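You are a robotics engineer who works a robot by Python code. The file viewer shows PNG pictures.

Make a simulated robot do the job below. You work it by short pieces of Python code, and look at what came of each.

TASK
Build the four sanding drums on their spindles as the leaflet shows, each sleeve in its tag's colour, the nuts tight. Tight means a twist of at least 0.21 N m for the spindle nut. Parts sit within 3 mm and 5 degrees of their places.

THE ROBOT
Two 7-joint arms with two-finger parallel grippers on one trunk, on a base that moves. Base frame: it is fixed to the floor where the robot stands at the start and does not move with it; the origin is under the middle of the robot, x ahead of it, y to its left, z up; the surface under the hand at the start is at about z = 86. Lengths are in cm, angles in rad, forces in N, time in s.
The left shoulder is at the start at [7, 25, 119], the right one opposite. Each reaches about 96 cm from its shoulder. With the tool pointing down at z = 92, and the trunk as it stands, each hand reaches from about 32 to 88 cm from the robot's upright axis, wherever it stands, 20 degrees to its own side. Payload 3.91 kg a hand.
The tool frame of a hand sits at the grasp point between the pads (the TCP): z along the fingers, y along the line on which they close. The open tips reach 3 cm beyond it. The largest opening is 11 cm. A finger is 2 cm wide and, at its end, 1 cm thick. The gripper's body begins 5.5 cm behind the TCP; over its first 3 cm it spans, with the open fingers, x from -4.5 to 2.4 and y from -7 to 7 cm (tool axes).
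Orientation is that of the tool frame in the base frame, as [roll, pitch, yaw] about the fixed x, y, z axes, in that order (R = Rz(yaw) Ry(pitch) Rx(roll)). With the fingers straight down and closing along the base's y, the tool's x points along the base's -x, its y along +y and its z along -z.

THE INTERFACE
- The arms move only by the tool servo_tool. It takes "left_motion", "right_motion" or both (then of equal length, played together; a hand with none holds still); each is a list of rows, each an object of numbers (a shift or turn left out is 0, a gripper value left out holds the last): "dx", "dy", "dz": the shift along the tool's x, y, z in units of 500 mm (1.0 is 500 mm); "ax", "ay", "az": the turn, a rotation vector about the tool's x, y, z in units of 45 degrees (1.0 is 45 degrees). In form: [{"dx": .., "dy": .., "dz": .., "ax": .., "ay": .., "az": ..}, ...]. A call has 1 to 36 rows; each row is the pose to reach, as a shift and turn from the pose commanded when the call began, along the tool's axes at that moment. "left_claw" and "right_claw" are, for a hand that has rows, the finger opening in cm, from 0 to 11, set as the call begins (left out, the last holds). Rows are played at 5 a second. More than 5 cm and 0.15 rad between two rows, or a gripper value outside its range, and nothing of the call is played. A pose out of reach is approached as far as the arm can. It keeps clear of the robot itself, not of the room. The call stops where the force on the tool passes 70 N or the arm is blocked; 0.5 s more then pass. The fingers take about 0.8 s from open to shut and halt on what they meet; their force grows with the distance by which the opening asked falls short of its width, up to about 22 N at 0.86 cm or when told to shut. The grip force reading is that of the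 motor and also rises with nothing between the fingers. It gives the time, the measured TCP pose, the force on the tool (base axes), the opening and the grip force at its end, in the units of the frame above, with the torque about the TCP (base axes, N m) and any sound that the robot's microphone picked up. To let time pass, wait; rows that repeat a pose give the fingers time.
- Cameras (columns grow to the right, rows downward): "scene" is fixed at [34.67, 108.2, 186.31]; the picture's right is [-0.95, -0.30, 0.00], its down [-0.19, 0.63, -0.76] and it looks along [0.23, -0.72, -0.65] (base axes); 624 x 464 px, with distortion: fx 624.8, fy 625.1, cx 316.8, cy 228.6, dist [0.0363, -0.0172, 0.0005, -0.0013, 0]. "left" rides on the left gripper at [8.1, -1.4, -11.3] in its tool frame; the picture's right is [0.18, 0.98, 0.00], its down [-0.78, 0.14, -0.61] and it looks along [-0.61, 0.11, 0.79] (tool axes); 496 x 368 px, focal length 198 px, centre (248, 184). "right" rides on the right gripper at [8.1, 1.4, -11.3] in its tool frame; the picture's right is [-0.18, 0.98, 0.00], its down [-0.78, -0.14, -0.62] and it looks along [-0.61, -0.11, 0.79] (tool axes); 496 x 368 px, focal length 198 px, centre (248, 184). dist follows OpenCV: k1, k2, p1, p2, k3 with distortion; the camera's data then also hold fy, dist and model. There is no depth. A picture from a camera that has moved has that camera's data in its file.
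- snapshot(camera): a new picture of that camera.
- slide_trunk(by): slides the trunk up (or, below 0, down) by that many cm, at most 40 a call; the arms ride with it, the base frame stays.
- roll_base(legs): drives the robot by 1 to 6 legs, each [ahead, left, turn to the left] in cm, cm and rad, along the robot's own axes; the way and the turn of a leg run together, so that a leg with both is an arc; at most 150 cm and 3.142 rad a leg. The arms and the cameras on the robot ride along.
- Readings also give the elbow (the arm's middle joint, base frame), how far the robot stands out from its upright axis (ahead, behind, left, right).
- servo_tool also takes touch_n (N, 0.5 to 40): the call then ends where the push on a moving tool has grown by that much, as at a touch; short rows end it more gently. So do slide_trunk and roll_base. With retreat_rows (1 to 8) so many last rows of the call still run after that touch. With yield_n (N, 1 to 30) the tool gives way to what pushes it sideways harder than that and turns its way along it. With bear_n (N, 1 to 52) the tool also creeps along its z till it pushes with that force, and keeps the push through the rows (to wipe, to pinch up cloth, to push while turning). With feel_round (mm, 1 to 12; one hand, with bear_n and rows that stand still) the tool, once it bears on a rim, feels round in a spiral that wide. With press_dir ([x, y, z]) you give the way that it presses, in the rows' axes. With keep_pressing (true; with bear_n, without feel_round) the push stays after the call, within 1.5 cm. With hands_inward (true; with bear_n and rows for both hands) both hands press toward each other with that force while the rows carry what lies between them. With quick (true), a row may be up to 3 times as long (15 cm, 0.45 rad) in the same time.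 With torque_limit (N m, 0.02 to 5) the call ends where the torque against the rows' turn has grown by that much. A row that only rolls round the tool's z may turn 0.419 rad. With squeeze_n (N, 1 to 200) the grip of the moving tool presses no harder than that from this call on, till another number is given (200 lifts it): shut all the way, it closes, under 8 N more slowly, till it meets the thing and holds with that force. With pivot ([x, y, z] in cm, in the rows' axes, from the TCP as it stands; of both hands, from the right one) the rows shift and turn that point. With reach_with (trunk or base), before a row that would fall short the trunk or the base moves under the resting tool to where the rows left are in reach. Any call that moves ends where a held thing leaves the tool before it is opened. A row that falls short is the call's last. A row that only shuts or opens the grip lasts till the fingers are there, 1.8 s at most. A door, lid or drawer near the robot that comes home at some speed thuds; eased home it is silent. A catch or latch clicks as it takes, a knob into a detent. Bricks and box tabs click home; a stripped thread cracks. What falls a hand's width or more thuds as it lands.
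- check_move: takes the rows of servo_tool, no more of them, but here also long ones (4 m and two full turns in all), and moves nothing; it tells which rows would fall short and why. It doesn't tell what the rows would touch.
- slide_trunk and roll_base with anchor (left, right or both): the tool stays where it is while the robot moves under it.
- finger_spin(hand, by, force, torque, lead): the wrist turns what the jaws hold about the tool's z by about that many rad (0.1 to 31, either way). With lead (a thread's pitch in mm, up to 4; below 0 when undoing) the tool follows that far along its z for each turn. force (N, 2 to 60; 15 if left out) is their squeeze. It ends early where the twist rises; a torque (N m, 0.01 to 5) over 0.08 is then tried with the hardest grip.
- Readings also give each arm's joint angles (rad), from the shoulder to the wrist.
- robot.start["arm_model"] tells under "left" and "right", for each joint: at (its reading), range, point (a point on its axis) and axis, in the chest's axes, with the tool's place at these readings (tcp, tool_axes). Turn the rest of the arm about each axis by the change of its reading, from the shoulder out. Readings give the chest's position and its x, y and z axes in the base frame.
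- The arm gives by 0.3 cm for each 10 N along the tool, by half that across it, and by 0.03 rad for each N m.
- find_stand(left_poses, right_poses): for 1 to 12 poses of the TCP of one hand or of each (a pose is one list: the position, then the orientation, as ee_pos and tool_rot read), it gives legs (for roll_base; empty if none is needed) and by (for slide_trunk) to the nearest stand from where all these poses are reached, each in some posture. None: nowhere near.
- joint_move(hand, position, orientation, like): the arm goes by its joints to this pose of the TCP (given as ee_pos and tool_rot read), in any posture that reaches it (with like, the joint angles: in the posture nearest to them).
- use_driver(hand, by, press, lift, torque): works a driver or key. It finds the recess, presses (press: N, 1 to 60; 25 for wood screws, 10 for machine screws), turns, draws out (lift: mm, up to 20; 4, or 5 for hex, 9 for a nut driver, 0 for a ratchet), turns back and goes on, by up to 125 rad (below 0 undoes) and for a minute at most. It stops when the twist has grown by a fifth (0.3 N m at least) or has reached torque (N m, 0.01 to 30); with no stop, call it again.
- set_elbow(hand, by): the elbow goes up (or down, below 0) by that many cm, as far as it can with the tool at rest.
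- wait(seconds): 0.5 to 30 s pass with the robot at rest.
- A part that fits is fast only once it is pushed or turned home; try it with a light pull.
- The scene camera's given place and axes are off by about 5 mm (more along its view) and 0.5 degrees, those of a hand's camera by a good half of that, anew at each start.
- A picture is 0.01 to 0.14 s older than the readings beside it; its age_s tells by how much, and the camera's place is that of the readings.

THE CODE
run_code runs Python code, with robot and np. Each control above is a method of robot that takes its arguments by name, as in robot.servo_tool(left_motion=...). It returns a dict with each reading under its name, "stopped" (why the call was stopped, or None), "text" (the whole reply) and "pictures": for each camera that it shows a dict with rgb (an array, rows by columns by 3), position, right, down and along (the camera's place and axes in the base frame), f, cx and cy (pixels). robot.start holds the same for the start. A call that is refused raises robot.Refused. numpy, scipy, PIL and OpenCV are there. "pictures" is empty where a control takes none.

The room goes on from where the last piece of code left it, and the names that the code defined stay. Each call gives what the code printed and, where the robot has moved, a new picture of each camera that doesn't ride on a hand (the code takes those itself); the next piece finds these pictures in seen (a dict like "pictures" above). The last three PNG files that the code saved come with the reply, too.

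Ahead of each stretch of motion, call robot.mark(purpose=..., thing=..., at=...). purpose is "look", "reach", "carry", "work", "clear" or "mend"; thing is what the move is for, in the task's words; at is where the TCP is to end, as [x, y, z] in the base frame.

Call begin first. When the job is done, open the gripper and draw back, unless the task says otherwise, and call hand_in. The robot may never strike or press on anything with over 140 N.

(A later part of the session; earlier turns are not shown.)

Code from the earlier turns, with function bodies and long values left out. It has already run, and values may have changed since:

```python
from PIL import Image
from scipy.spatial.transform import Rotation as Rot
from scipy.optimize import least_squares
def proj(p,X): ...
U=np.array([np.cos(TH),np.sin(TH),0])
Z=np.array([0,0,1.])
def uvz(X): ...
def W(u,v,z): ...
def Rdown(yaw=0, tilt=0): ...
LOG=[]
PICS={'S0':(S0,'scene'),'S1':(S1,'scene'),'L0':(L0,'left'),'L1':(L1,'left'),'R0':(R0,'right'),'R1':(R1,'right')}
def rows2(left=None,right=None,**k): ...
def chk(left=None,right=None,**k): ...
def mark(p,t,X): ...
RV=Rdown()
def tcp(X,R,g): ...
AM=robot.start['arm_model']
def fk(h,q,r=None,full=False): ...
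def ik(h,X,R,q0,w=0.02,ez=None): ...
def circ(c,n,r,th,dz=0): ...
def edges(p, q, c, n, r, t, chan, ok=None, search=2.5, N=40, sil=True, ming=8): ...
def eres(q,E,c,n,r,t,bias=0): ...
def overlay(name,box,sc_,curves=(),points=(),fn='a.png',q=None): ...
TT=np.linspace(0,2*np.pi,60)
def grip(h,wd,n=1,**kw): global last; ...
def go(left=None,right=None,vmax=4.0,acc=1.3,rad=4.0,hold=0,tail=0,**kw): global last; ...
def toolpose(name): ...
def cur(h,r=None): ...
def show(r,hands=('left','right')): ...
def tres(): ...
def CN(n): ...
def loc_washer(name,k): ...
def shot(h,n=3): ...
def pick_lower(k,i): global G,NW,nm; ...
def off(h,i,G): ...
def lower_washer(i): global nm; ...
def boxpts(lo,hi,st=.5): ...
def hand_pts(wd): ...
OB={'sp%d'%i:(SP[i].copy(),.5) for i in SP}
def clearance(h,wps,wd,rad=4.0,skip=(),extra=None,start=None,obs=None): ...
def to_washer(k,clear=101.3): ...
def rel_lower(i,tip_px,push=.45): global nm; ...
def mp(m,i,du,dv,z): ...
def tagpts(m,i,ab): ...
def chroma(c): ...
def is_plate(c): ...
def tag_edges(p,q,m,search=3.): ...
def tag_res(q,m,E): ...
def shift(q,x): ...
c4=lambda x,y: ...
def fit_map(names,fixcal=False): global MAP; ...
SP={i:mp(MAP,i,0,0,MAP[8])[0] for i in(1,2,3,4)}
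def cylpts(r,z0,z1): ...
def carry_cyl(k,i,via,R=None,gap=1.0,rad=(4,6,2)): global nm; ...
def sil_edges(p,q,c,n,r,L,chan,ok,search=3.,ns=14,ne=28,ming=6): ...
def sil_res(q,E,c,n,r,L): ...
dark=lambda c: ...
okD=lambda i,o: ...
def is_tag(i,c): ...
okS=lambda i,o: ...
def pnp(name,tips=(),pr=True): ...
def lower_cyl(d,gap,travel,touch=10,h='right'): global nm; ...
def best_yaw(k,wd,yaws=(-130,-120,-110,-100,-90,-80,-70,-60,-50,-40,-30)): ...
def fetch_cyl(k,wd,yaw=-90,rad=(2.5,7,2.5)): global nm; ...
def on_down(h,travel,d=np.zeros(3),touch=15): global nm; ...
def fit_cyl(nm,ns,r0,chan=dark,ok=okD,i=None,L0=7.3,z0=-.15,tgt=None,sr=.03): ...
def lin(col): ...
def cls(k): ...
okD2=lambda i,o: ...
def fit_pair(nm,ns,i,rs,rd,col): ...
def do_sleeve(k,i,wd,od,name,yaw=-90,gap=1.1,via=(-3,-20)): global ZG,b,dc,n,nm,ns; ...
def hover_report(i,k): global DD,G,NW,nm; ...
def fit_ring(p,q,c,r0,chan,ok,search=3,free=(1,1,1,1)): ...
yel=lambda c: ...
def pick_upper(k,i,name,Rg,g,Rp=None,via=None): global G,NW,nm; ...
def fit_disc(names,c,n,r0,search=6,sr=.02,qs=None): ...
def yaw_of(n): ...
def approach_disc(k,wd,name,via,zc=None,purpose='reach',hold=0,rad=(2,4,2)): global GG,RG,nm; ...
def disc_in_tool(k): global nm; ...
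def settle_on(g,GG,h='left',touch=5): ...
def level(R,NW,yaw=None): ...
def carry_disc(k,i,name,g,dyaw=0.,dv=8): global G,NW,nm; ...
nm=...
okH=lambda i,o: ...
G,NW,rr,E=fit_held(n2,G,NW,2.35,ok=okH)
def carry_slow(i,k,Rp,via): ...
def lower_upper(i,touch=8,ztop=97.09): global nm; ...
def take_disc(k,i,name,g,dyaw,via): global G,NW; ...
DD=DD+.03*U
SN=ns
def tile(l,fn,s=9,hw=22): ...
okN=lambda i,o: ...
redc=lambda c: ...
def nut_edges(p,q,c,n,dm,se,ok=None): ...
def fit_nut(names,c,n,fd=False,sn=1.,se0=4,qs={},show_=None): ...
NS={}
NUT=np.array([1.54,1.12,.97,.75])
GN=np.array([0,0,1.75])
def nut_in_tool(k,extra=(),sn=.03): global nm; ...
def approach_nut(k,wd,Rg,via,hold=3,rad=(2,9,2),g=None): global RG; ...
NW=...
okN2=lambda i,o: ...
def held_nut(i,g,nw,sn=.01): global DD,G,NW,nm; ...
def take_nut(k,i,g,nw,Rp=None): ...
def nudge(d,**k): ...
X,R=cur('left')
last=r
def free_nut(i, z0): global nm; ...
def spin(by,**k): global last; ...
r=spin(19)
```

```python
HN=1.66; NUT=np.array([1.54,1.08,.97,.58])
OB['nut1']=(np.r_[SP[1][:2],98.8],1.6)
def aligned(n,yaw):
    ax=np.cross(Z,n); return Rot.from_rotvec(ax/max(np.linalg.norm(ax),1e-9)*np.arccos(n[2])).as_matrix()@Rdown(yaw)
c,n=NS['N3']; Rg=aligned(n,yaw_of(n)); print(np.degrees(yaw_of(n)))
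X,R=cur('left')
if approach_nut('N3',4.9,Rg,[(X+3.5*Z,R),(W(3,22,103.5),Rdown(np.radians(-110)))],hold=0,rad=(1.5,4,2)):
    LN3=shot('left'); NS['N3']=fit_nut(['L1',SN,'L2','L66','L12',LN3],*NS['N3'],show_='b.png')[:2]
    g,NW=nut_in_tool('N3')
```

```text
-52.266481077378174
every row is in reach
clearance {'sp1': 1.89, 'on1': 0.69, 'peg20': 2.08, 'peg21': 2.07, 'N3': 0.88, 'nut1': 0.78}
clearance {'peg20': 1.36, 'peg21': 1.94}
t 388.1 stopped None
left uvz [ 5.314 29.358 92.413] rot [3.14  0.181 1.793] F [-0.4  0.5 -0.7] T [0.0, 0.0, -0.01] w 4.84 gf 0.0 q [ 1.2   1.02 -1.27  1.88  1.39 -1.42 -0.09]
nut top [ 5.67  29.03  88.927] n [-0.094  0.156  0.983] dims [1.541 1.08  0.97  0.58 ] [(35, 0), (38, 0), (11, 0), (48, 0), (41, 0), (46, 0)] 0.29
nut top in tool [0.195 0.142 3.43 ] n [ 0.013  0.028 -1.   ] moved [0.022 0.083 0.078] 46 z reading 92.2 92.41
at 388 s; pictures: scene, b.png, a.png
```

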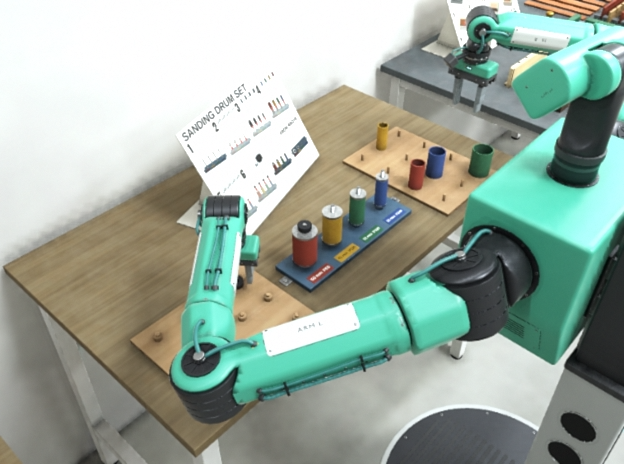

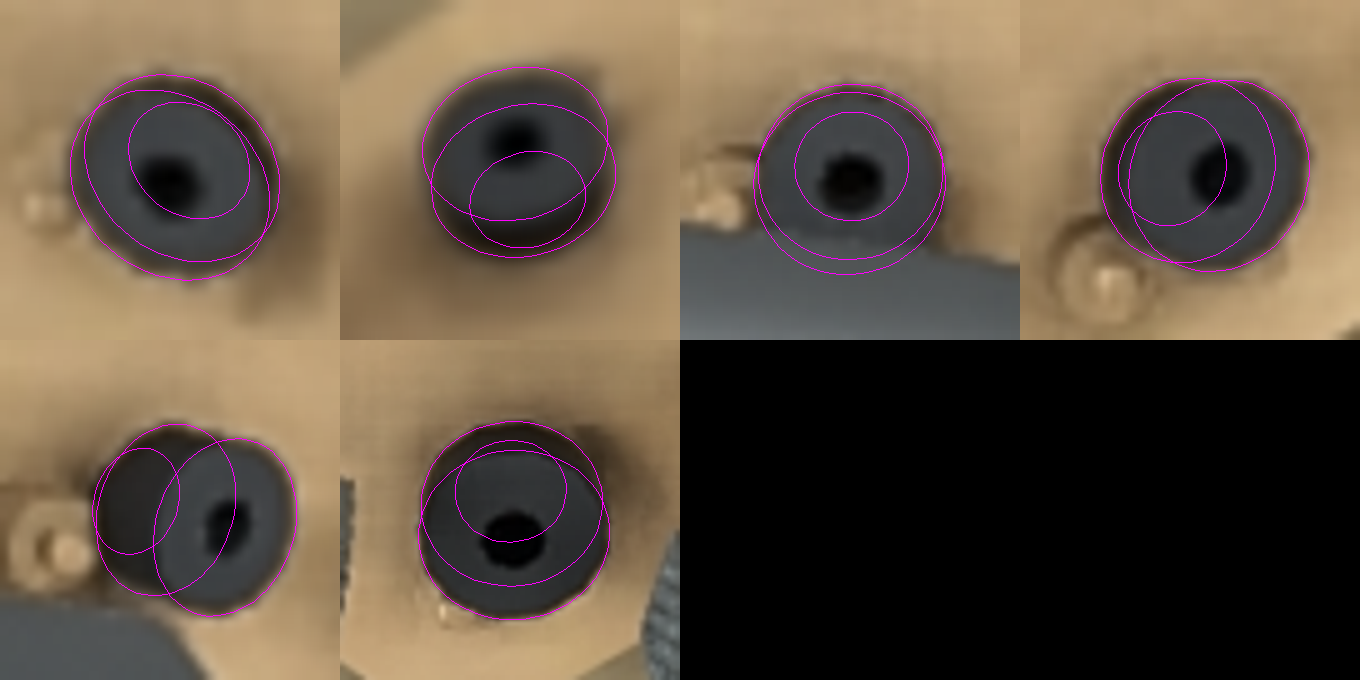

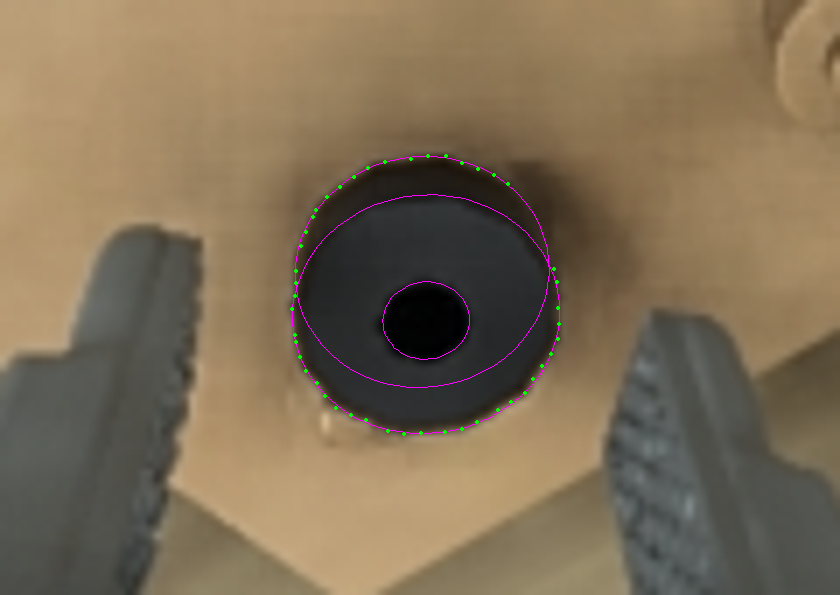

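```python
print('elbow',uvz(last['left_elbow']))
RG=aligned(NS['N3'][1],yaw_of(n))
settle_on(g,GN,touch=4); g,NW=nut_in_tool('N3'); print('elbow',uvz(last['left_elbow']))
```

```text
elbow [-23.663  57.698 110.14 ]
t 389.6 stopped None
left uvz [ 5.608 29.461 90.666] rot [-3.114  0.182  1.798] F [-0.4 -0.2  0.2] T [-0.04, -0.02, 0.01] w 4.84 gf 0.0 q [ 1.17  1.   -1.28  1.84  1.4  -1.4  -0.11]
nut top in tool [-0.056 -0.012  1.728] n [ 0.017 -0.016 -1.   ] moved [0.118 0.105 0.051] 40 z reading 90.46 90.67
elbow [-23.826  57.765 109.58 ]
at 390 s; pictures: scene, a.png
```

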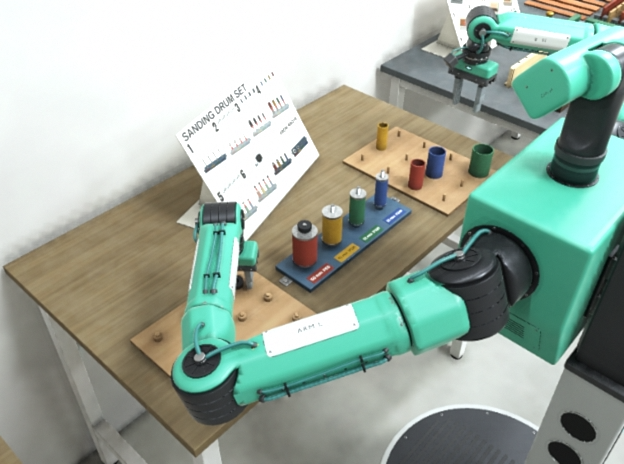

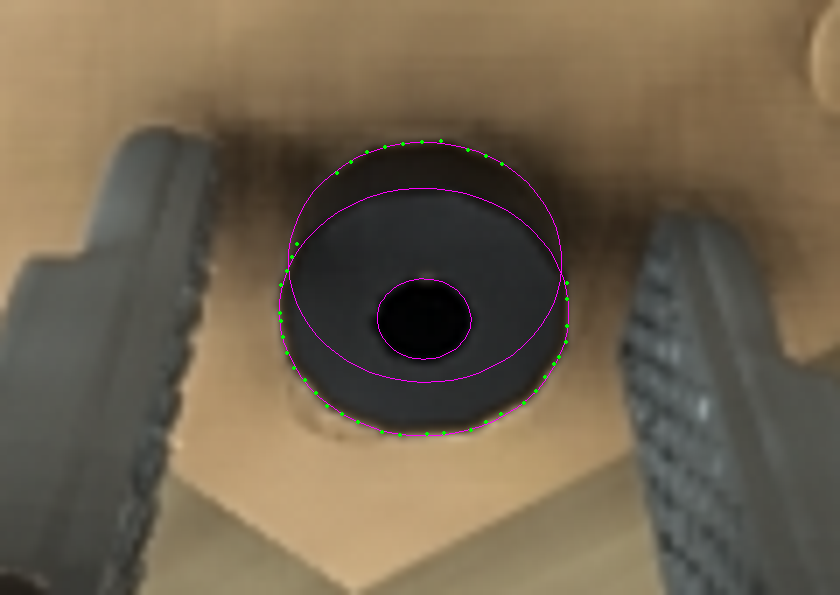

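```python
def take_nut(k,i,g,nw,Rp=None):
    r=grip('left',0,n=2); OB.pop(k,None)
    if not 2.8<r['left_grip_width']<3.2: print('GRIP?'); return
    X,R=cur('left'); g=np.array([g[0],0,g[2]]); Rp=RV if Rp is None else Rp; top=SP[i]+Z*(HN+.6)+.15*U
    mark('carry','spindle nut',tcp(top-2*Z,Rp,g))
    wp=[(X-4.5*R[:,2],R),(tcp(W(0,21,103.3),Rp,g),Rp),(tcp(top+1.9*Z,Rp,g),Rp),(tcp(top,Rp,g),Rp)]; rad=[3,4,1.6]
    chk(left=wp,rad=rad,vmax=2.5,acc=.4)
    if clearance('left',wp,3.1,rad,skip=[p for p in OB if p[0]=='p'],extra=circ(g,nw,1.,TT,HN))<.45: print('NOT MOVED'); return
    r=go(left=wp,rad=rad,vmax=2.5,acc=.4)
    if not r['stopped']: held_nut(i,g,np.array([0,0,-1.]),sn=.02)
take_nut('N3',2,g,NW); print('elbow',uvz(last['left_elbow']))
```

```text
t 390.6 stopped None
left uvz [ 5.575 29.445 90.518] rot [-3.113  0.178  1.798] F [ 0.7 -0.5  0.5] T [0.03, 0.01, 0.01] w 3.09 gf 22.0 q [ 1.17  1.   -1.28  1.84  1.4  -1.4  -0.11]
every row is in reach
clearance {'sp1': 2.66, 'sp2': 0.63, 'on2': 2.24, 'nut1': 2.62}
t 395.9 stopped None
left uvz [ -0.291   4.295 102.686] rot [-3.138  0.003  2.701] F [0.5 0.7 1.6] T [-0.02, -0.08, 0.04] w 3.09 gf 22.2 q [ 1.54  0.45 -1.42  1.88  1.58 -1.71  1.42]
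L101 edges 144 {} shift [-0.101  0.07   0.053] rot [-0.008  0.02   0.017] r 0.5 res 0.05
G [ 0.034 -0.     1.95 ] NW [-0.009  0.001 -1.   ] foot [-0.432  4.352 99.129] offset [ 0.197  0.111 -0.361] lean [0.344 0.22 ] 63 23
elbow [ -8.301  40.525 116.57 ]
at 396 s; pictures: scene, a.png
```

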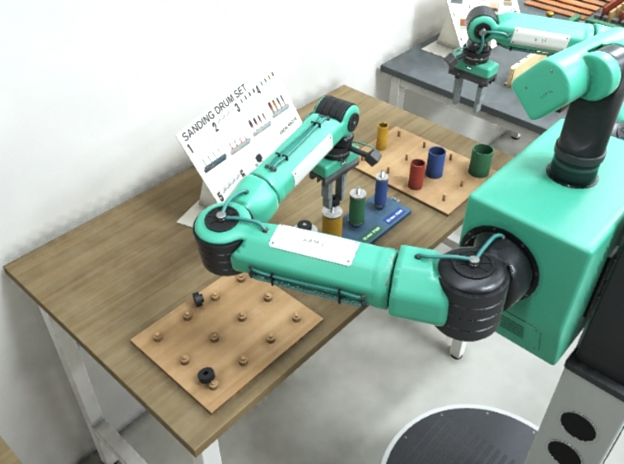

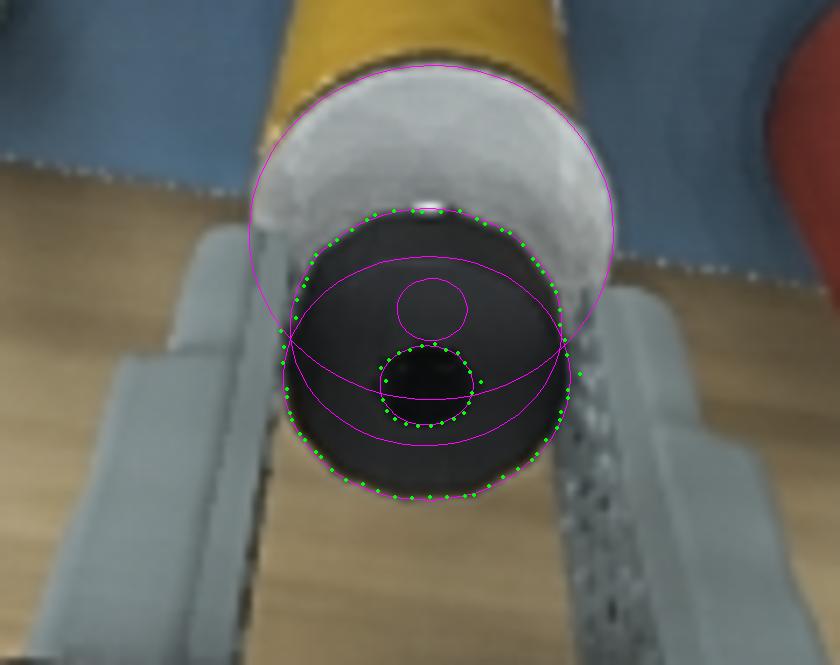

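```python
def seat_nut(i):
    for k in range(2):
        if np.linalg.norm(DD[:2])<.08: break
        nudge(np.r_[DD[:2],min(0,DD[2]+.25)]); held_nut(i,G,NW)
    if np.linalg.norm(DD[:2])>.12: print('NOT CENTRED'); return False
    X,R=cur('left'); r=go(left=[(X+np.r_[DD[:2],DD[2]-1.5],R)],vmax=.2,acc=.2,touch_n=6); held_nut(i,G,NW)
    return DD[2]>.7
ok=seat_nut(2); print(ok)
```

```text
t 396.7 stopped None
left uvz [ -0.148   4.463 102.469] rot [-3.14  0.    2.7 ] F [-1.   0.4  0.8] T [0.05, 0.03, -0.03] w 3.09 gf 22.2 q [ 1.53  0.45 -1.42  1.87  1.58 -1.71  1.41]
L102 edges 144 {} shift [-0.123 -0.004  0.073] rot [-0.037  0.035 -0.015] r 0.5 res 0.06
G [ 0.023 -0.011  1.97 ] NW [-0.01   0.001 -1.   ] foot [-0.31   4.438 98.912] offset [ 0.075  0.026 -0.144] lean [0.554 0.189] 61 23
t 399.2 stopped stopped in row 10 (left hand): the force on the tool changed by as much as was asked; the commanded pose now lies on the row's line, as far along as the tool got
left uvz [ -0.249   4.468 101.398] rot [3.138 0.005 2.702] F [-1.3 -0.1 -0.7] T [0.04, 0.04, 0.02] w 3.09 gf 21.5 q [ 1.52  0.45 -1.43  1.88  1.55 -1.7   1.42]
L103 edges 144 {} shift [-0.097 -0.024  0.019] rot [-0.001  0.015 -0.095] r 0.5 res 0.06
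G [ 0.036 -0.021  1.978] NW [-0.013  0.004 -1.   ] foot [-0.383  4.428 97.78 ] offset [0.148 0.036 0.988] lean [0.423 0.046] 56 14
True
at 399 s; pictures: scene, a.png
```

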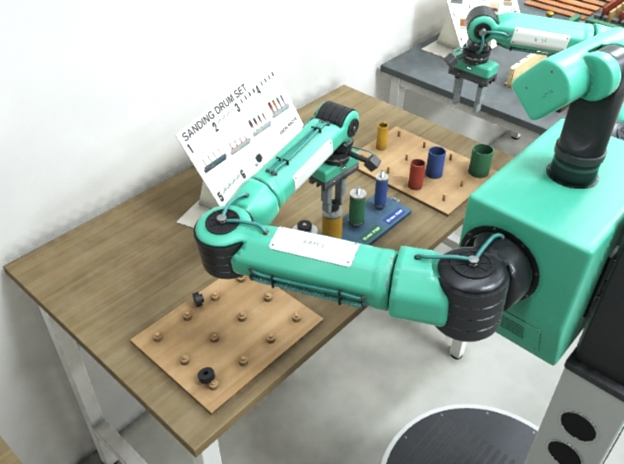

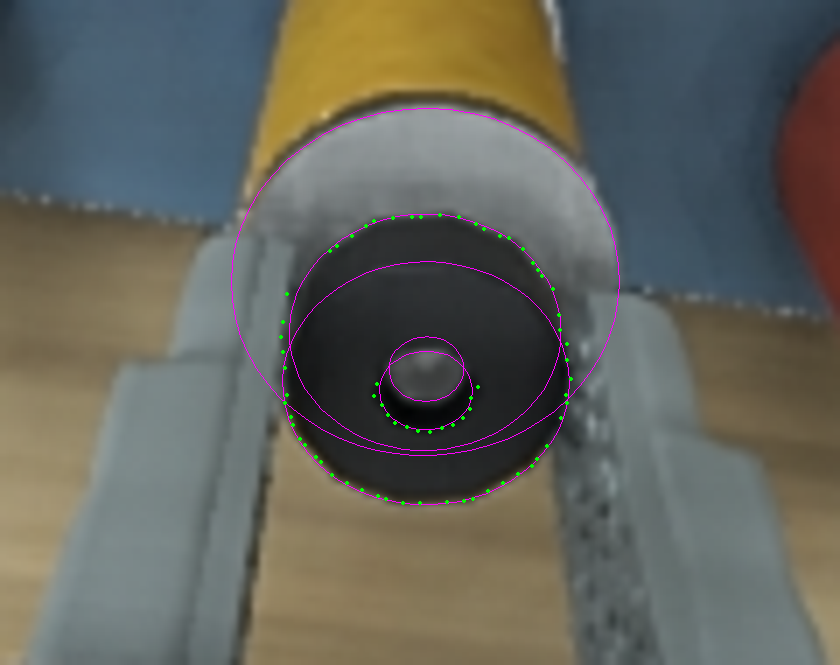

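```python
def spin(by,lead=1.75,**k):
    global last
    r=robot.finger_spin(hand='left',by=by,force=15,torque=0.3,lead=lead,**k); last=r; LOG.append(r)
    for ln in r['text'].split('\n'):
        if not ln.startswith(('right','chest','stands','robot x','trunk')): print(ln)
    return r
mark('work','spindle nut',cur('left')[0]-.6*Z)
r=spin(30); free_nut(2,98.8)
```

```text
time: 459.1
left_ee_pos: [63.93, 1.04, 101.13]
left_tool_rot: [3.137, 0.003, -1.329]
left_contact_force: [-0.4, 1.4, -0.8]
left_mean force: [0.01, 0.11, -0.05]
left_torque: [0.0, -0.01, 0.0]
left_grip_width: 4.83
left_gripper_force: 0.1
left_joint angles: [1.332, 0.407, -1.222, 1.869, 1.429, -1.871, -2.632]
left_elbow: [71.13, 36.07, 109.43]
fingers rolled: 19.722
strokes: 7
L104 edges 46 {} shift [-0.045 -0.072  0.007] rot [0.006 0.003 0.045] r 0.5 res 0.07
nut top [-0.204  4.48  98.811] in tool [-0.104 -0.005  2.227] 33
at 459 s; pictures: scene, a.png
```

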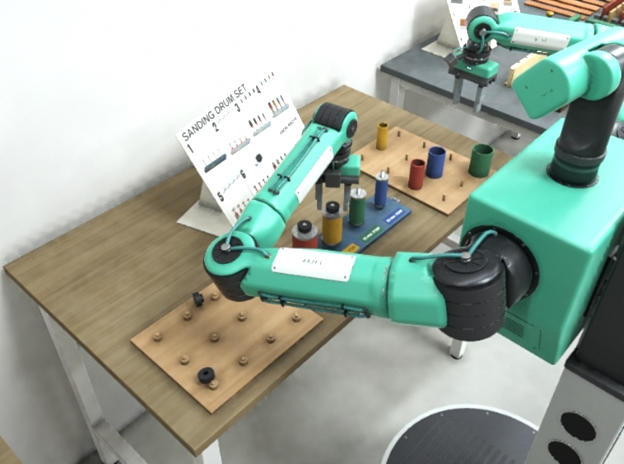

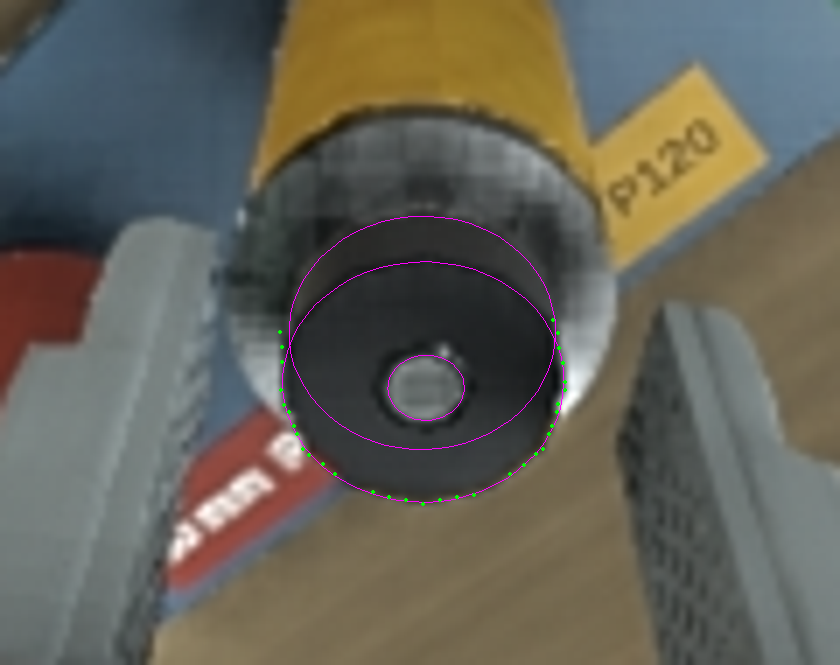

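```python
print(r['stopped'])
r=spin(10); print(r['stopped']); free_nut(2,98.75)
```

```text
None
time: 477.3
left_ee_pos: [63.97, 1.04, 101.11]
left_tool_rot: [-3.137, -0.005, 1.615]
left_contact_force: [-0.4, 0.4, 0.2]
left_mean force: [0.07, -0.2, 0.05]
left_torque: [0.02, 0.01, 0.01]
left_grip_width: 4.75
left_gripper_force: 0.0
left_joint angles: [1.199, 0.347, -1.061, 1.868, 1.319, -2.019, 0.281]
left_elbow: [69.79, 34.67, 104.77]
fingers rolled: 0.192
strokes: 2
stopped: the twist at the wrist rose to the torque asked for
the twist at the wrist rose to the torque asked for
L105 edges 123 {} shift [-0.037  0.025 -0.089] rot [ 0.026 -0.004  0.029] r 0.5 res 0.07
nut top [-0.261  4.516 98.823] in tool [0.115 0.    2.183] 45
at 477 s; pictures: scene, a.png
```

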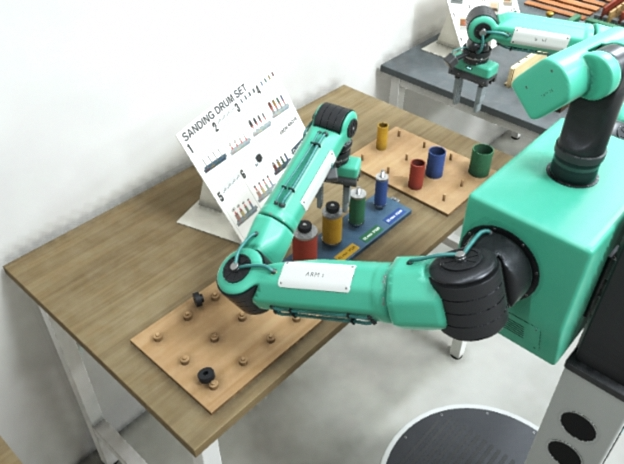

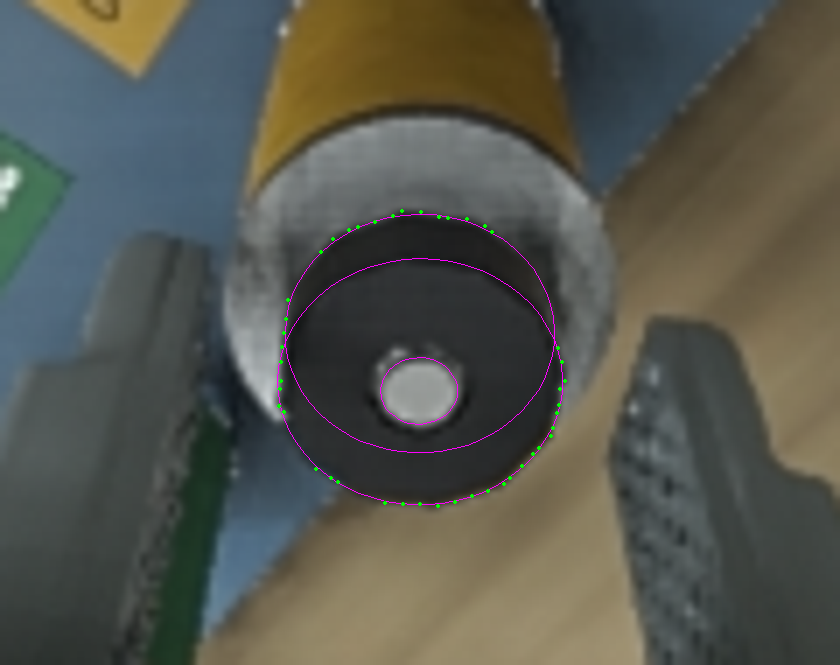

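```python
OB['nut2']=(np.r_[SP[2][:2],98.8],1.6)
mark('clear','spindle nut',cur('left')[0]+3.5*Z)
r=robot.set_elbow(hand='left',by=20); last=r; show(r,['left']); print(uvz(r['left_elbow']))
NS['N1']=fit_nut(['L1',SN,'L2','L3','L8','L6'],*NS['N1'])[:2]
c,n=NS['N1']; Rg=aligned(n,0.); X,R=cur('left')
if approach_nut('N1',4.8,Rg,[(X+3.8*Z,R),(W(-5,30,104),Rdown(np.radians(-20)))],hold=0,rad=(1.5,8,2)):
    LN1=shot('left'); NS['N1']=fit_nut(['L1',SN,'L2','L3','L8','L6',LN1],*NS['N1'],show_='b.png')[:2]
    g,NW=nut_in_tool('N1'); RG=aligned(NS['N1'][1],0.)
    settle_on(g,GN-[0,0,.1],touch=4); g,NW=nut_in_tool('N1'); print('elbow',uvz(last['left_elbow']))
```

```text
t 478.9 stopped None
left uvz [ -0.094   4.326 101.092] rot [-3.14  -0.006  1.619] F [-1.1 -0.1 -0.2] T [0.02, -0.01, 0.02] w 4.75 gf 0.0 q [ 1.78  0.44 -1.76  1.87  1.73 -1.43  0.31]
[ -8.961  40.283 125.35 ]
nut top [-8.081 49.054 88.954] n [ 0.224 -0.006  0.975] dims [1.541 1.08  0.97  0.58 ] [(40, 0), (40, 0), (43, 0), (44, 0), (28, 0), (22, 1)] 0.36
every row is in reach
clearance {'sp1': 2.84, 'sp2': 1.82, 'on2': 1.0, 'peg03': 2.31, 'N1': 0.79, 'nut1': 2.76, 'nut2': 0.75}
clearance {'peg03': 1.45}
t 483.1 stopped None
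left uvz [-6.998 48.987 92.189] rot [-3.141 -0.221  2.7  ] F [-0.6 -0.3 -0.5] T [-0.03, 0.0, 0.01] w 4.75 gf 0.0 q [ 1.76  1.39 -1.96  1.88  1.64 -1.56  0.47]
nut top [-8.11  49.091 88.937] n [ 0.211 -0.005  0.977] dims [1.541 1.08  0.97  0.58 ] [(40, 0), (40, 0), (43, 0), (45, 0), (28, 0), (22, 1), (51, 0)] 0.39
nut top in tool [0.426 0.148 3.415] n [ 0.027 -0.002 -1.   ] moved [-0.053  0.048  0.014] 51 z reading 92.28 92.19
t 484.7 stopped None
left uvz [-7.826 49.248 90.462] rot [ 3.137 -0.218  2.699] F [-0.7  0.3  0.3] T [0.06, -0.01, 0.0] w 4.75 gf 0.1 q [ 1.73  1.41 -1.97  1.9   1.61 -1.52  0.47]
nut top in tool [ 0.035 -0.081  1.657] n [ 0.018  0.003 -1.   ] moved [-0.109  0.086 -0.084] 51 z reading 90.6 90.46
elbow [-36.767  64.225 118.09 ]
at 485 s; pictures: scene, b.png, a.png
```

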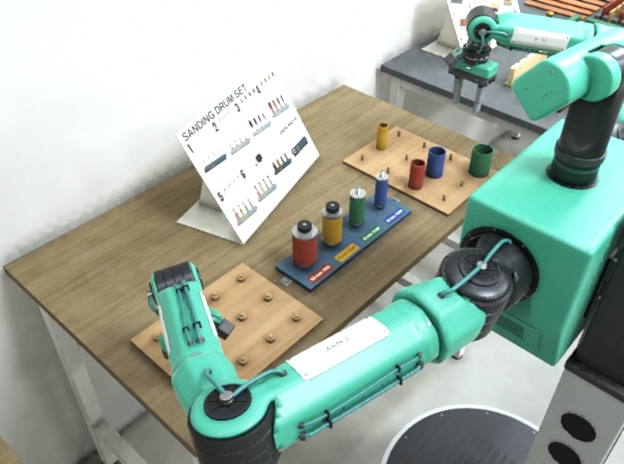

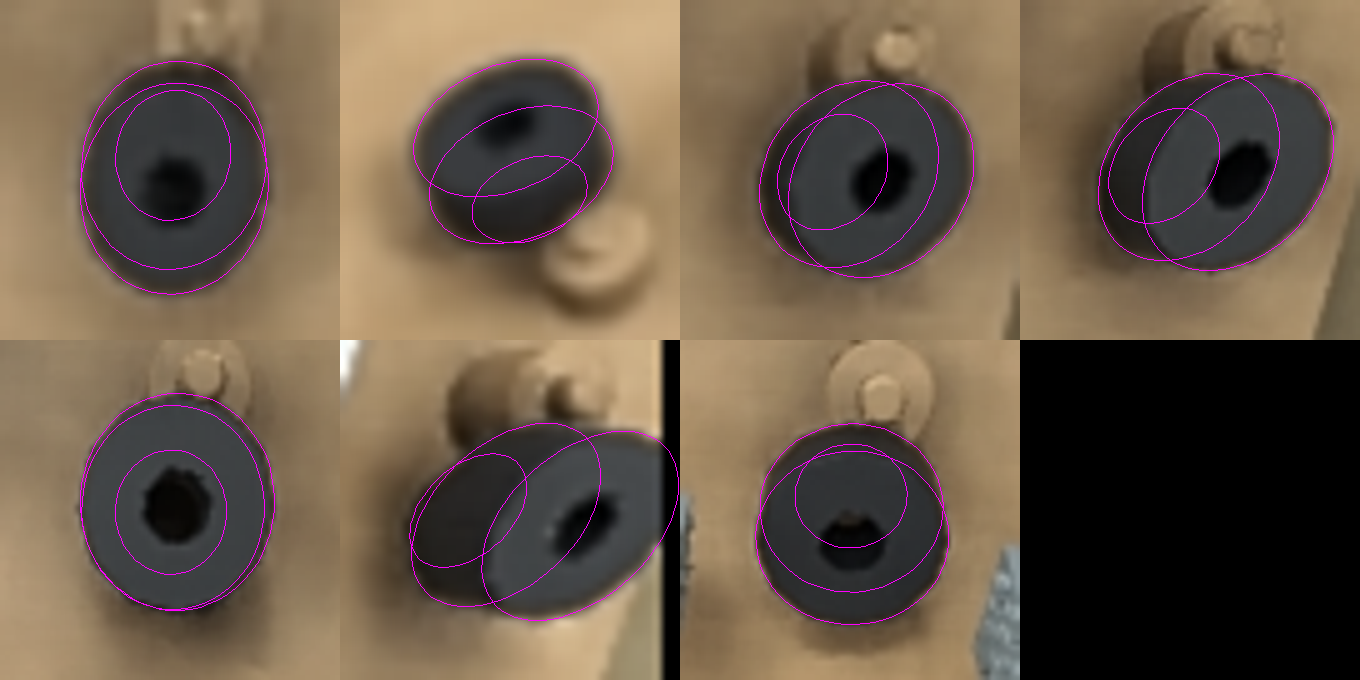

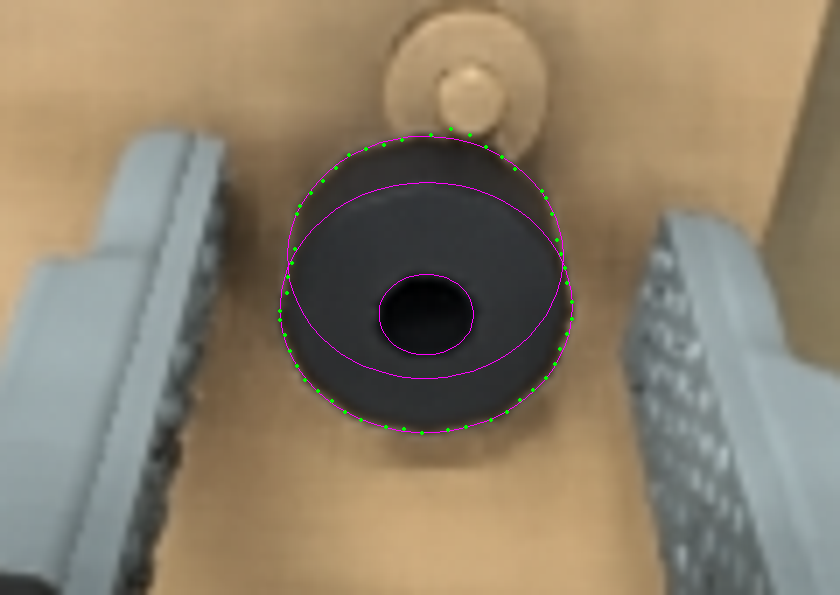

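```python
g3,NW3=g.copy(),NW.copy()
NS['N4']=fit_nut(['L1',SN,'L64','L66','L85','L12','L86'],*NS['N4'])[:2]
c,n=NS['N4']; nh=np.r_[n[:2],0]/np.linalg.norm(n[:2]); mid=c-.54*n; y4=yaw_of(n); print(np.degrees(y4),uvz(mid))
lo,hi=np.array(AM['left']['range']).T; q0=np.array(last['left_joint angles']); GM=np.array([0,0,2.25])
def tryik(lbl,X,R,q0,ez=125):
    q,e=ik('left',X,R,q0,ez=ez); ps=fk('left',q,full=True)[2]; print(lbl,q.round(2),'err %.2f'%e,'margin %.2f'%np.minimum(q-lo,hi-q).min(),'elbow',uvz(ps[3]).round(0),'wrist',uvz(ps[5]).round(0)); return q
for beta in(45,):
    Rg=Rdown(y4,-np.radians(beta)); print(Rg.T@n); qa=tryik('grasp',tcp(mid,Rg,GM),Rg,np.array([1.7,1.1,-1.9,1.6,1.,-1.3,-1.3]),ez=120)
    for i in(3,4):
        for yaw in(-45,-20,0,30,60,90):
            Rp=Rdown(np.radians(yaw),np.radians(90-beta)); tryik('sp%d yaw %d'%(i,yaw),tcp(SP[i]+Z*1.7,Rp,GM),Rp,np.array([1.7,.1,-1.8,1.3,2.2,-1.5,1.2+np.radians(yaw)]))
```

```text
nut top [ 8.187 38.528 88.352] n [ 0.361  0.932 -0.03 ] dims [1.54 1.08 0.97 0.58] [(46, 11), (48, 14), (46, 5), (42, 5), (22, 8), (41, 0), (22, 5)] 0.36
-111.20157451062812 [ 7.992 38.025 88.368]
[ 0.728 -0.    -0.686]
grasp [ 1.7   0.92 -2.24  1.19  2.67 -1.37 -2.05] err 0.00 margin 0.19 elbow [-19.  56. 120.] wrist [ 13.  52. 103.]
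sp3 yaw -45 [ 1.81 -0.19 -2.05  1.06  2.31 -2.    0.34] err 0.01 margin 0.01 elbow [ -7.  16. 126.] wrist [ 10. -15. 115.]
sp3 yaw -20 [ 1.77 -0.08 -2.01  1.07  2.48 -1.91  0.7 ] err 0.00 margin 0.10 elbow [ -6.  20. 125.] wrist [ 14. -10. 115.]
sp3 yaw 0 [ 1.77  0.04 -1.99  1.15  2.59 -1.73  0.98] err 0.00 margin 0.27 elbow [ -6.  25. 125.] wrist [ 15.  -5. 115.]
sp3 yaw 30 [ 1.77  0.25 -1.94  1.38  2.64 -1.37  1.38] err 0.00 margin 0.22 elbow [ -6.  33. 125.] wrist [ 13.   3. 115.]
sp3 yaw 60 [ 1.78  0.44 -1.92  1.66  2.53 -0.93  1.85] err 0.00 margin 0.33 elbow [ -9.  40. 125.] wrist [  7.   8. 115.]
sp3 yaw 90 [ 1.8   0.56 -1.9   1.93  2.01 -0.56  2.68] err 0.00 margin 0.32 elbow [-11.  44. 125.] wrist [ -0.  10. 115.]
sp4 yaw -45 [ 1.79 -0.39 -2.07  0.81  2.36 -2.    0.32] err 1.72 margin 0.01 elbow [ -9.   8. 125.] wrist [  9. -23. 116.]
sp4 yaw -20 [ 1.8  -0.39 -2.26  0.72  2.75 -1.95  0.58] err 0.00 margin 0.01 elbow [ -9.   8. 125.] wrist [ 14. -19. 115.]
sp4 yaw 0 [ 1.78 -0.22 -2.1   0.89  2.75 -1.76  0.93] err 0.00 margin 0.11 elbow [ -7.  15. 125.] wrist [ 15. -14. 115.]
sp4 yaw 30 [ 1.77  0.03 -1.96  1.21  2.72 -1.35  1.4 ] err 0.00 margin 0.15 elbow [ -6.  24. 125.] wrist [ 13.  -6. 115.]
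sp4 yaw 60 [ 1.77  0.23 -1.9   1.53  2.55 -0.88  1.91] err 0.00 margin 0.31 elbow [ -6.  32. 125.] wrist [  7.  -1. 115.]
sp4 yaw 90 [ 1.77  0.33 -1.87  1.81  1.91 -0.53  2.87] err 0.00 margin 0.13 elbow [ -7.  36. 125.] wrist [ -0.   1. 115.]
at 485 s; pictures: none, as the robot has not moved
```

```python
print({k:(uvz(c).round(1),r_) for k,(c,r_) in OB.items()})
print(last['text'])
print(g3,NW3,GN,RV)
nm=shot('left'); Image.fromarray(PICS[nm][0]['rgb']).resize((992,736)).save('a.png')
nm2=shot('scene'); Image.fromarray(PICS[nm2][0]['rgb']).resize((1248,928)).save('b.png')
```

```text
{'sp1': (array([-0.3, 13.7, 98.8]), 0.5), 'sp2': (array([-0.3,  4.5, 98.8]), 0.5), 'sp3': (array([-0.3, -4.7, 98.8]), 0.5), 'sp4': (array([ -0.2, -13.9,  98.8]), 0.5), 'Sg50': (array([-10.1, -45.2,  94.2]), 2.8), 'Sb40': (array([ -1.7, -36. ,  94.2]), 2.35), 'Sr32': (array([ -1.1, -28.1,  94.2]), 1.95), 'Sy25': (array([ 17. , -36.5,  94.2]), 1.55), 'on1': (array([-0.2, 13.7, 97.1]), 2.8), 'on2': (array([-0.2,  4.5, 97.1]), 2.35), 'on3': (array([-0.2, -4.7, 97.1]), 1.95), 'on4': (array([ -0.2, -13.9,  97.1]), 1.55), 'peg00': (array([-10.2,  26.8,  88.2]), 0.85), 'peg01': (array([-10.2,  34.4,  88.2]), 0.85), 'peg02': (array([-10.2,  41.8,  88.2]), 0.85), 'peg03': (array([-10.2,  49.3,  88.2]), 0.85), 'peg10': (array([-1.8, 26.8, 88.2]), 0.85), 'peg11': (array([-1.8, 34.4, 88.2]), 0.85), 'peg12': (array([-1.8, 41.8, 88.2]), 0.85), 'peg13': (array([-1.8, 49.3, 88.2]), 0.85), 'peg20': (array([ 6.7, 26.8, 88.2]), 0.85), 'peg21': (array([ 6.7, 34.4, 88.2]), 0.85), 'peg22': (array([ 6.7, 41.8, 88.2]), 0.85), 'peg23': (array([ 6.7, 49.4, 88.2]), 0.85), 'N1': (array([-8.2, 49.1, 89.3]), 1.65), 'N4': (array([ 8. , 38. , 89.8]), 1.65), 'nut1': (array([-0.2, 13.7, 98.8]), 1.6), 'nut2': (array([-0.2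,  4.5, 98.8]), 1.6)}
time: 484.7
left_ee_pos: [75.93, 45.03, 90.6]
left_tool_rot: [3.138, -0.217, 2.698]
left_contact_force: [-0.5, 0.6, 0.3]
left_torque: [0.06, -0.01, 0.0]
left_grip_width: 4.75
left_gripper_force: 0.1
left_joint angles: [1.726, 1.407, -1.967, 1.895, 1.609, -1.525, 0.468]
left_elbow: [56.07, 70.85, 118.09]
right_ee_pos: [40.54, -41.58, 107.78]
right_tool_rot: [3.141, -0.002, 1.134]
right_contact_force: [-0.1, 0.0, -1.0]
right_torque: [0.02, 0.0, 0.01]
right_grip_width: 5.06
right_gripper_force: 0.0
right_joint angles: [2.117, 1.34, -1.944, 1.955, -1.4, 1.67, -0.969]
right_elbow: [3.73, -45.75, 122.91]
left joints allow a turn about the tool's z of: [3.491, -2.443]
trunk travel left (down, up): [-61.3, 32.7]
robot x, y, heading: [14.88, 18.77, -0.436]
stands out: [54.2, 29.0, 71.5, 71.1]
chest position: [15.55, 18.89, 117.71]
chest axes: [[0.9073, -0.4204, -0.0026], [0.4204, 0.9073, -0.0001], [0.0024, -0.001, 1.0]]
[ 0.035 -0.081  1.657] [ 0.018  0.003 -1.   ] [0.   0.   1.75] [[-0.906  0.423  0.   ]
 [ 0.423  0.906  0.   ]
 [ 0.     0.    -1.   ]]
at 485 s; pictures: a.png, b.png
```

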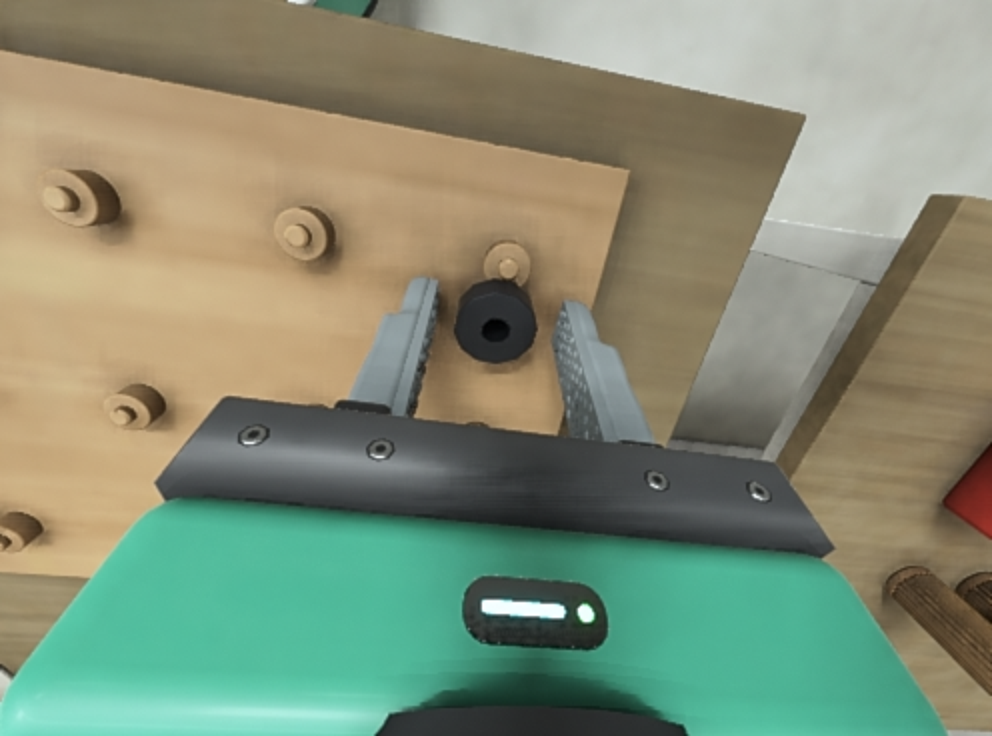

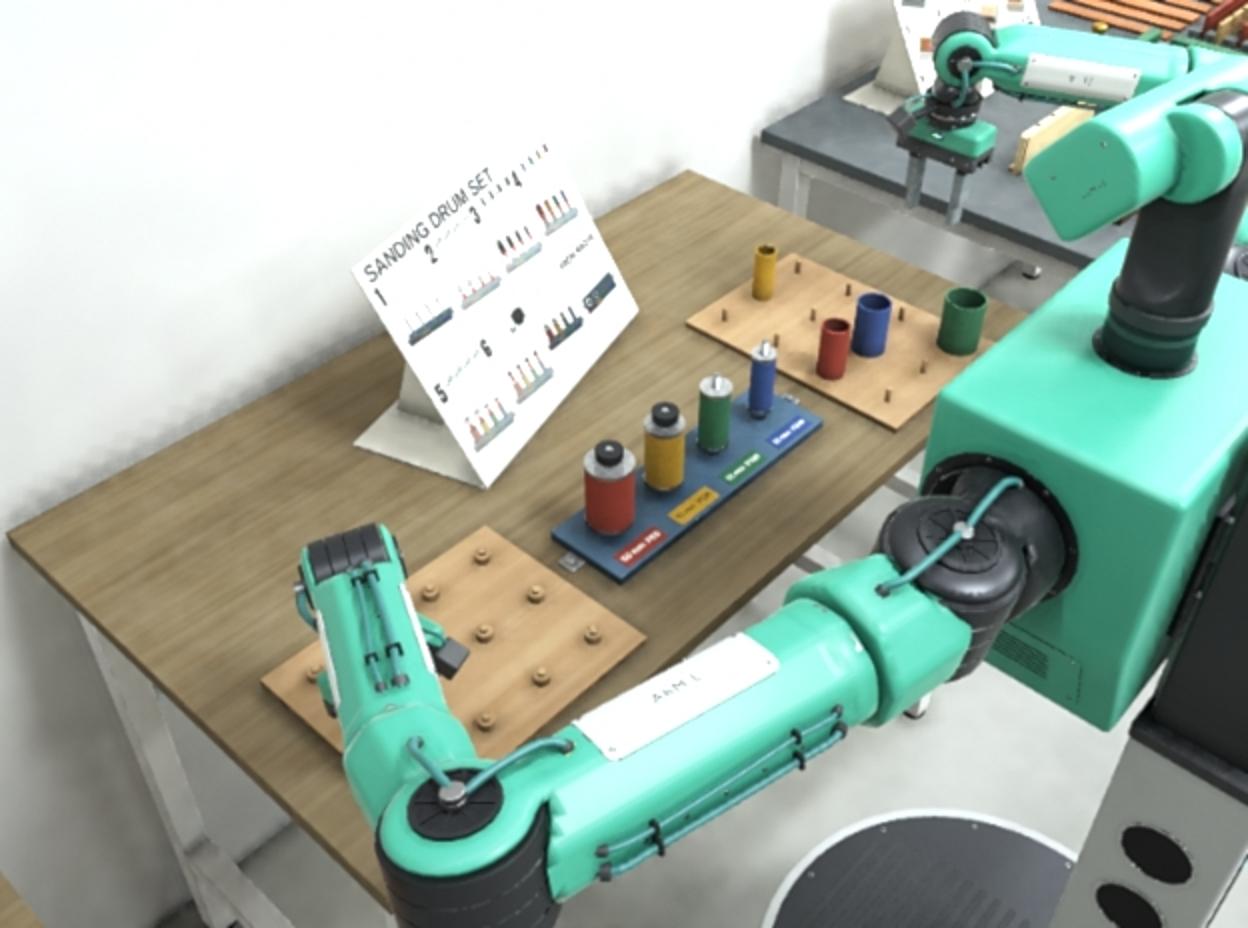

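```python
q0=np.array(last['left_joint angles'])
for i in (3,4):
    for ez in (112,120,130):
        tryik('sp%d ez%d'%(i,ez),tcp(SP[i]+Z*HN,RV,GN),RV,q0,ez=ez)
X,R=cur('left'); g=np.array([g3[0],0,g3[2]])
for i in (3,4):
    top=SP[i]+Z*(HN+.6)+.15*U
    wp=[(X-4.5*R[:,2],R),(tcp(W(0,21,103.3),RV,g),RV),(tcp(top+1.9*Z,RV,g),RV),(tcp(top,RV,g),RV)]; rad=[3,4,1.6]
    try:
        print(len(rows2(left=wp,rad=rad,vmax=2.5,acc=.4)['left_motion'])); chk(left=wp,rad=rad,vmax=2.5,acc=.4)
    except Exception as e: print('ERR',e)
print(lo,hi)
for r in LOG[-16:]:
    print(r['time'],r['stopped'],r['left_elbow'],np.round(r['left_joint angles'],2),r['chest position'])
```

```text
sp3 ez112 [ 1.41  0.19 -1.3   1.7   1.44 -1.83  1.47] err 0.00 margin 0.18 elbow [ -6.  31. 112.] wrist [ -0.  -5. 121.]
sp3 ez120 [ 1.62  0.22 -1.55  1.7   1.63 -1.6   1.48] err 0.00 margin 0.41 elbow [ -6.  32. 120.] wrist [ -0.  -5. 121.]
sp3 ez130 [ 1.9   0.19 -1.86  1.7   1.87 -1.31  1.43] err 0.00 margin 0.59 elbow [ -7.  31. 130.] wrist [ -0.  -5. 121.]
sp4 ez112 [ 1.41 -0.04 -1.3   1.49  1.38 -1.83  1.48] err 0.00 margin 0.18 elbow [ -5.  22. 112.] wrist [ -0. -14. 121.]
sp4 ez120 [ 1.62 -0.   -1.54  1.49  1.62 -1.6   1.49] err 0.00 margin 0.40 elbow [ -5.  23. 120.] wrist [ -0. -14. 121.]
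sp4 ez130 [ 1.9  -0.04 -1.86  1.49  1.93 -1.31  1.43] err 0.00 margin 0.36 elbow [ -7.  21. 130.] wrist [ -0. -14. 121.]
31
every row is in reach
35
every row is in reach
[-1.152 -0.401 -2.566  0.035 -2.862 -2.007 -3.002] [2.967 2.566 2.566 2.513 2.862 2.007 3.002]
292.9 None [62.67, 64.58, 118.4] [ 1.61  1.18 -1.81  1.58  1.58 -1.36  0.4 ] [15.59, 18.92, 118.06]
298.5 None [70.88, 46.85, 124.63] [ 1.79  0.68 -1.72  1.98  1.73 -1.49  1.28] [15.48, 18.75, 117.87]
299.3 None [70.64, 46.79, 124.65] [ 1.78  0.68 -1.72  1.98  1.72 -1.49  1.27] [15.49, 18.75, 117.87]
302.2 stopped in row 12 (left hand): the force on the tool changed by as much as was asked; the commanded pose now lies on the row's line, as far along as the tool got [70.83, 46.74, 123.59] [ 1.76  0.68 -1.73  1.98  1.69 -1.47  1.27] [15.45, 18.7, 117.86]
319.5 None [71.2, 45.84, 113.64] [ 1.42  0.66 -1.34  1.98  1.51 -1.75 -1.87] [15.47, 18.72, 117.96]
383.1 the twist at the wrist rose to the torque asked for [70.75, 45.64, 109.03] [ 1.28  0.63 -1.16  1.98  1.44 -1.87 -1.9 ] [15.54, 18.75, 117.9]
388.1 None [65.18, 59.39, 110.14] [ 1.2   1.02 -1.27  1.88  1.39 -1.42 -0.09] [15.47, 18.78, 117.78]
389.6 None [65.06, 59.52, 109.58] [ 1.17  1.   -1.28  1.84  1.4  -1.4  -0.11] [15.47, 18.78, 117.78]
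390.6 None [65.06, 59.52, 109.58] [ 1.17  1.   -1.28  1.84  1.4  -1.4  -0.11] [15.47, 18.78, 117.78]
395.9 None [71.83, 37.33, 116.57] [ 1.54  0.45 -1.42  1.88  1.58 -1.71  1.42] [15.51, 18.73, 117.71]
396.7 None [71.64, 37.41, 116.51] [ 1.53  0.45 -1.42  1.87  1.58 -1.71  1.41] [15.48, 18.75, 117.7]
399.2 stopped in row 10 (left hand): the force on the tool changed by as much as was asked; the commanded pose now lies on the row's line, as far along as the tool got [72.4, 37.14, 115.89] [ 1.52  0.45 -1.43  1.88  1.55 -1.7   1.42] [15.48, 18.75, 117.7]
459.1 None [71.13, 36.07, 109.43] [ 1.33  0.41 -1.22  1.87  1.43 -1.87 -2.63] [15.45, 18.65, 117.75]
477.3 the twist at the wrist rose to the torque asked for [69.79, 34.67, 104.77] [ 1.2   0.35 -1.06  1.87  1.32 -2.02  0.28] [15.45, 18.65, 117.75]
483.1 None [56.53, 70.51, 118.88] [ 1.76  1.39 -1.96  1.88  1.64 -1.56  0.47] [15.56, 18.89, 117.71]
484.7 None [56.07, 70.85, 118.09] [ 1.73  1.41 -1.97  1.9   1.61 -1.52  0.47] [15.55, 18.89, 117.71]
at 485 s; pictures: scene
```

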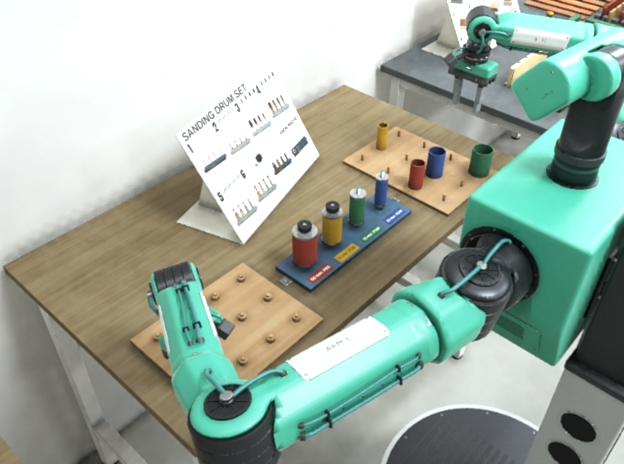

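```python
take_nut('N1',4,g3,NW3); print(last['left_elbow'])
```

```text
t 485.5 stopped None
left uvz [-7.771 49.252 90.597] rot [ 3.136 -0.219  2.7  ] F [ 0.   0.4 -0.7] T [0.0, -0.01, -0.01] w 2.98 gf 22.1 q [ 1.72  1.41 -1.96  1.89  1.61 -1.53  0.47]
every row is in reach
clearance {'sp1': 2.76, 'sp2': 2.65, 'sp3': 2.55, 'sp4': 0.65, 'on4': 2.25, 'nut1': 2.73, 'nut2': 2.63}
t 493.6 stopped None
left uvz [ -0.113 -13.821 102.538] rot [-3.141  0.005  2.709] F [-1.5 -0.6 -0.6] T [-0.02, -0.02, 0.01] w 2.98 gf 22.4 q [ 1.81 -0.01 -1.74  1.51  1.81 -1.42  1.48]
L111 edges 142 {} shift [0.04  0.005 0.004] rot [-0.018  0.    -0.124] r 0.5 res 0.08
G [ 0.074 -0.02   1.672] NW [ 0.002  0.005 -1.   ] foot [ -0.129 -13.846  99.21 ] offset [-0.087 -0.07  -0.441] lean [-0.362  0.302] 58 23
[66.41, 20.05, 126.89]
at 494 s; pictures: scene, a.png
```

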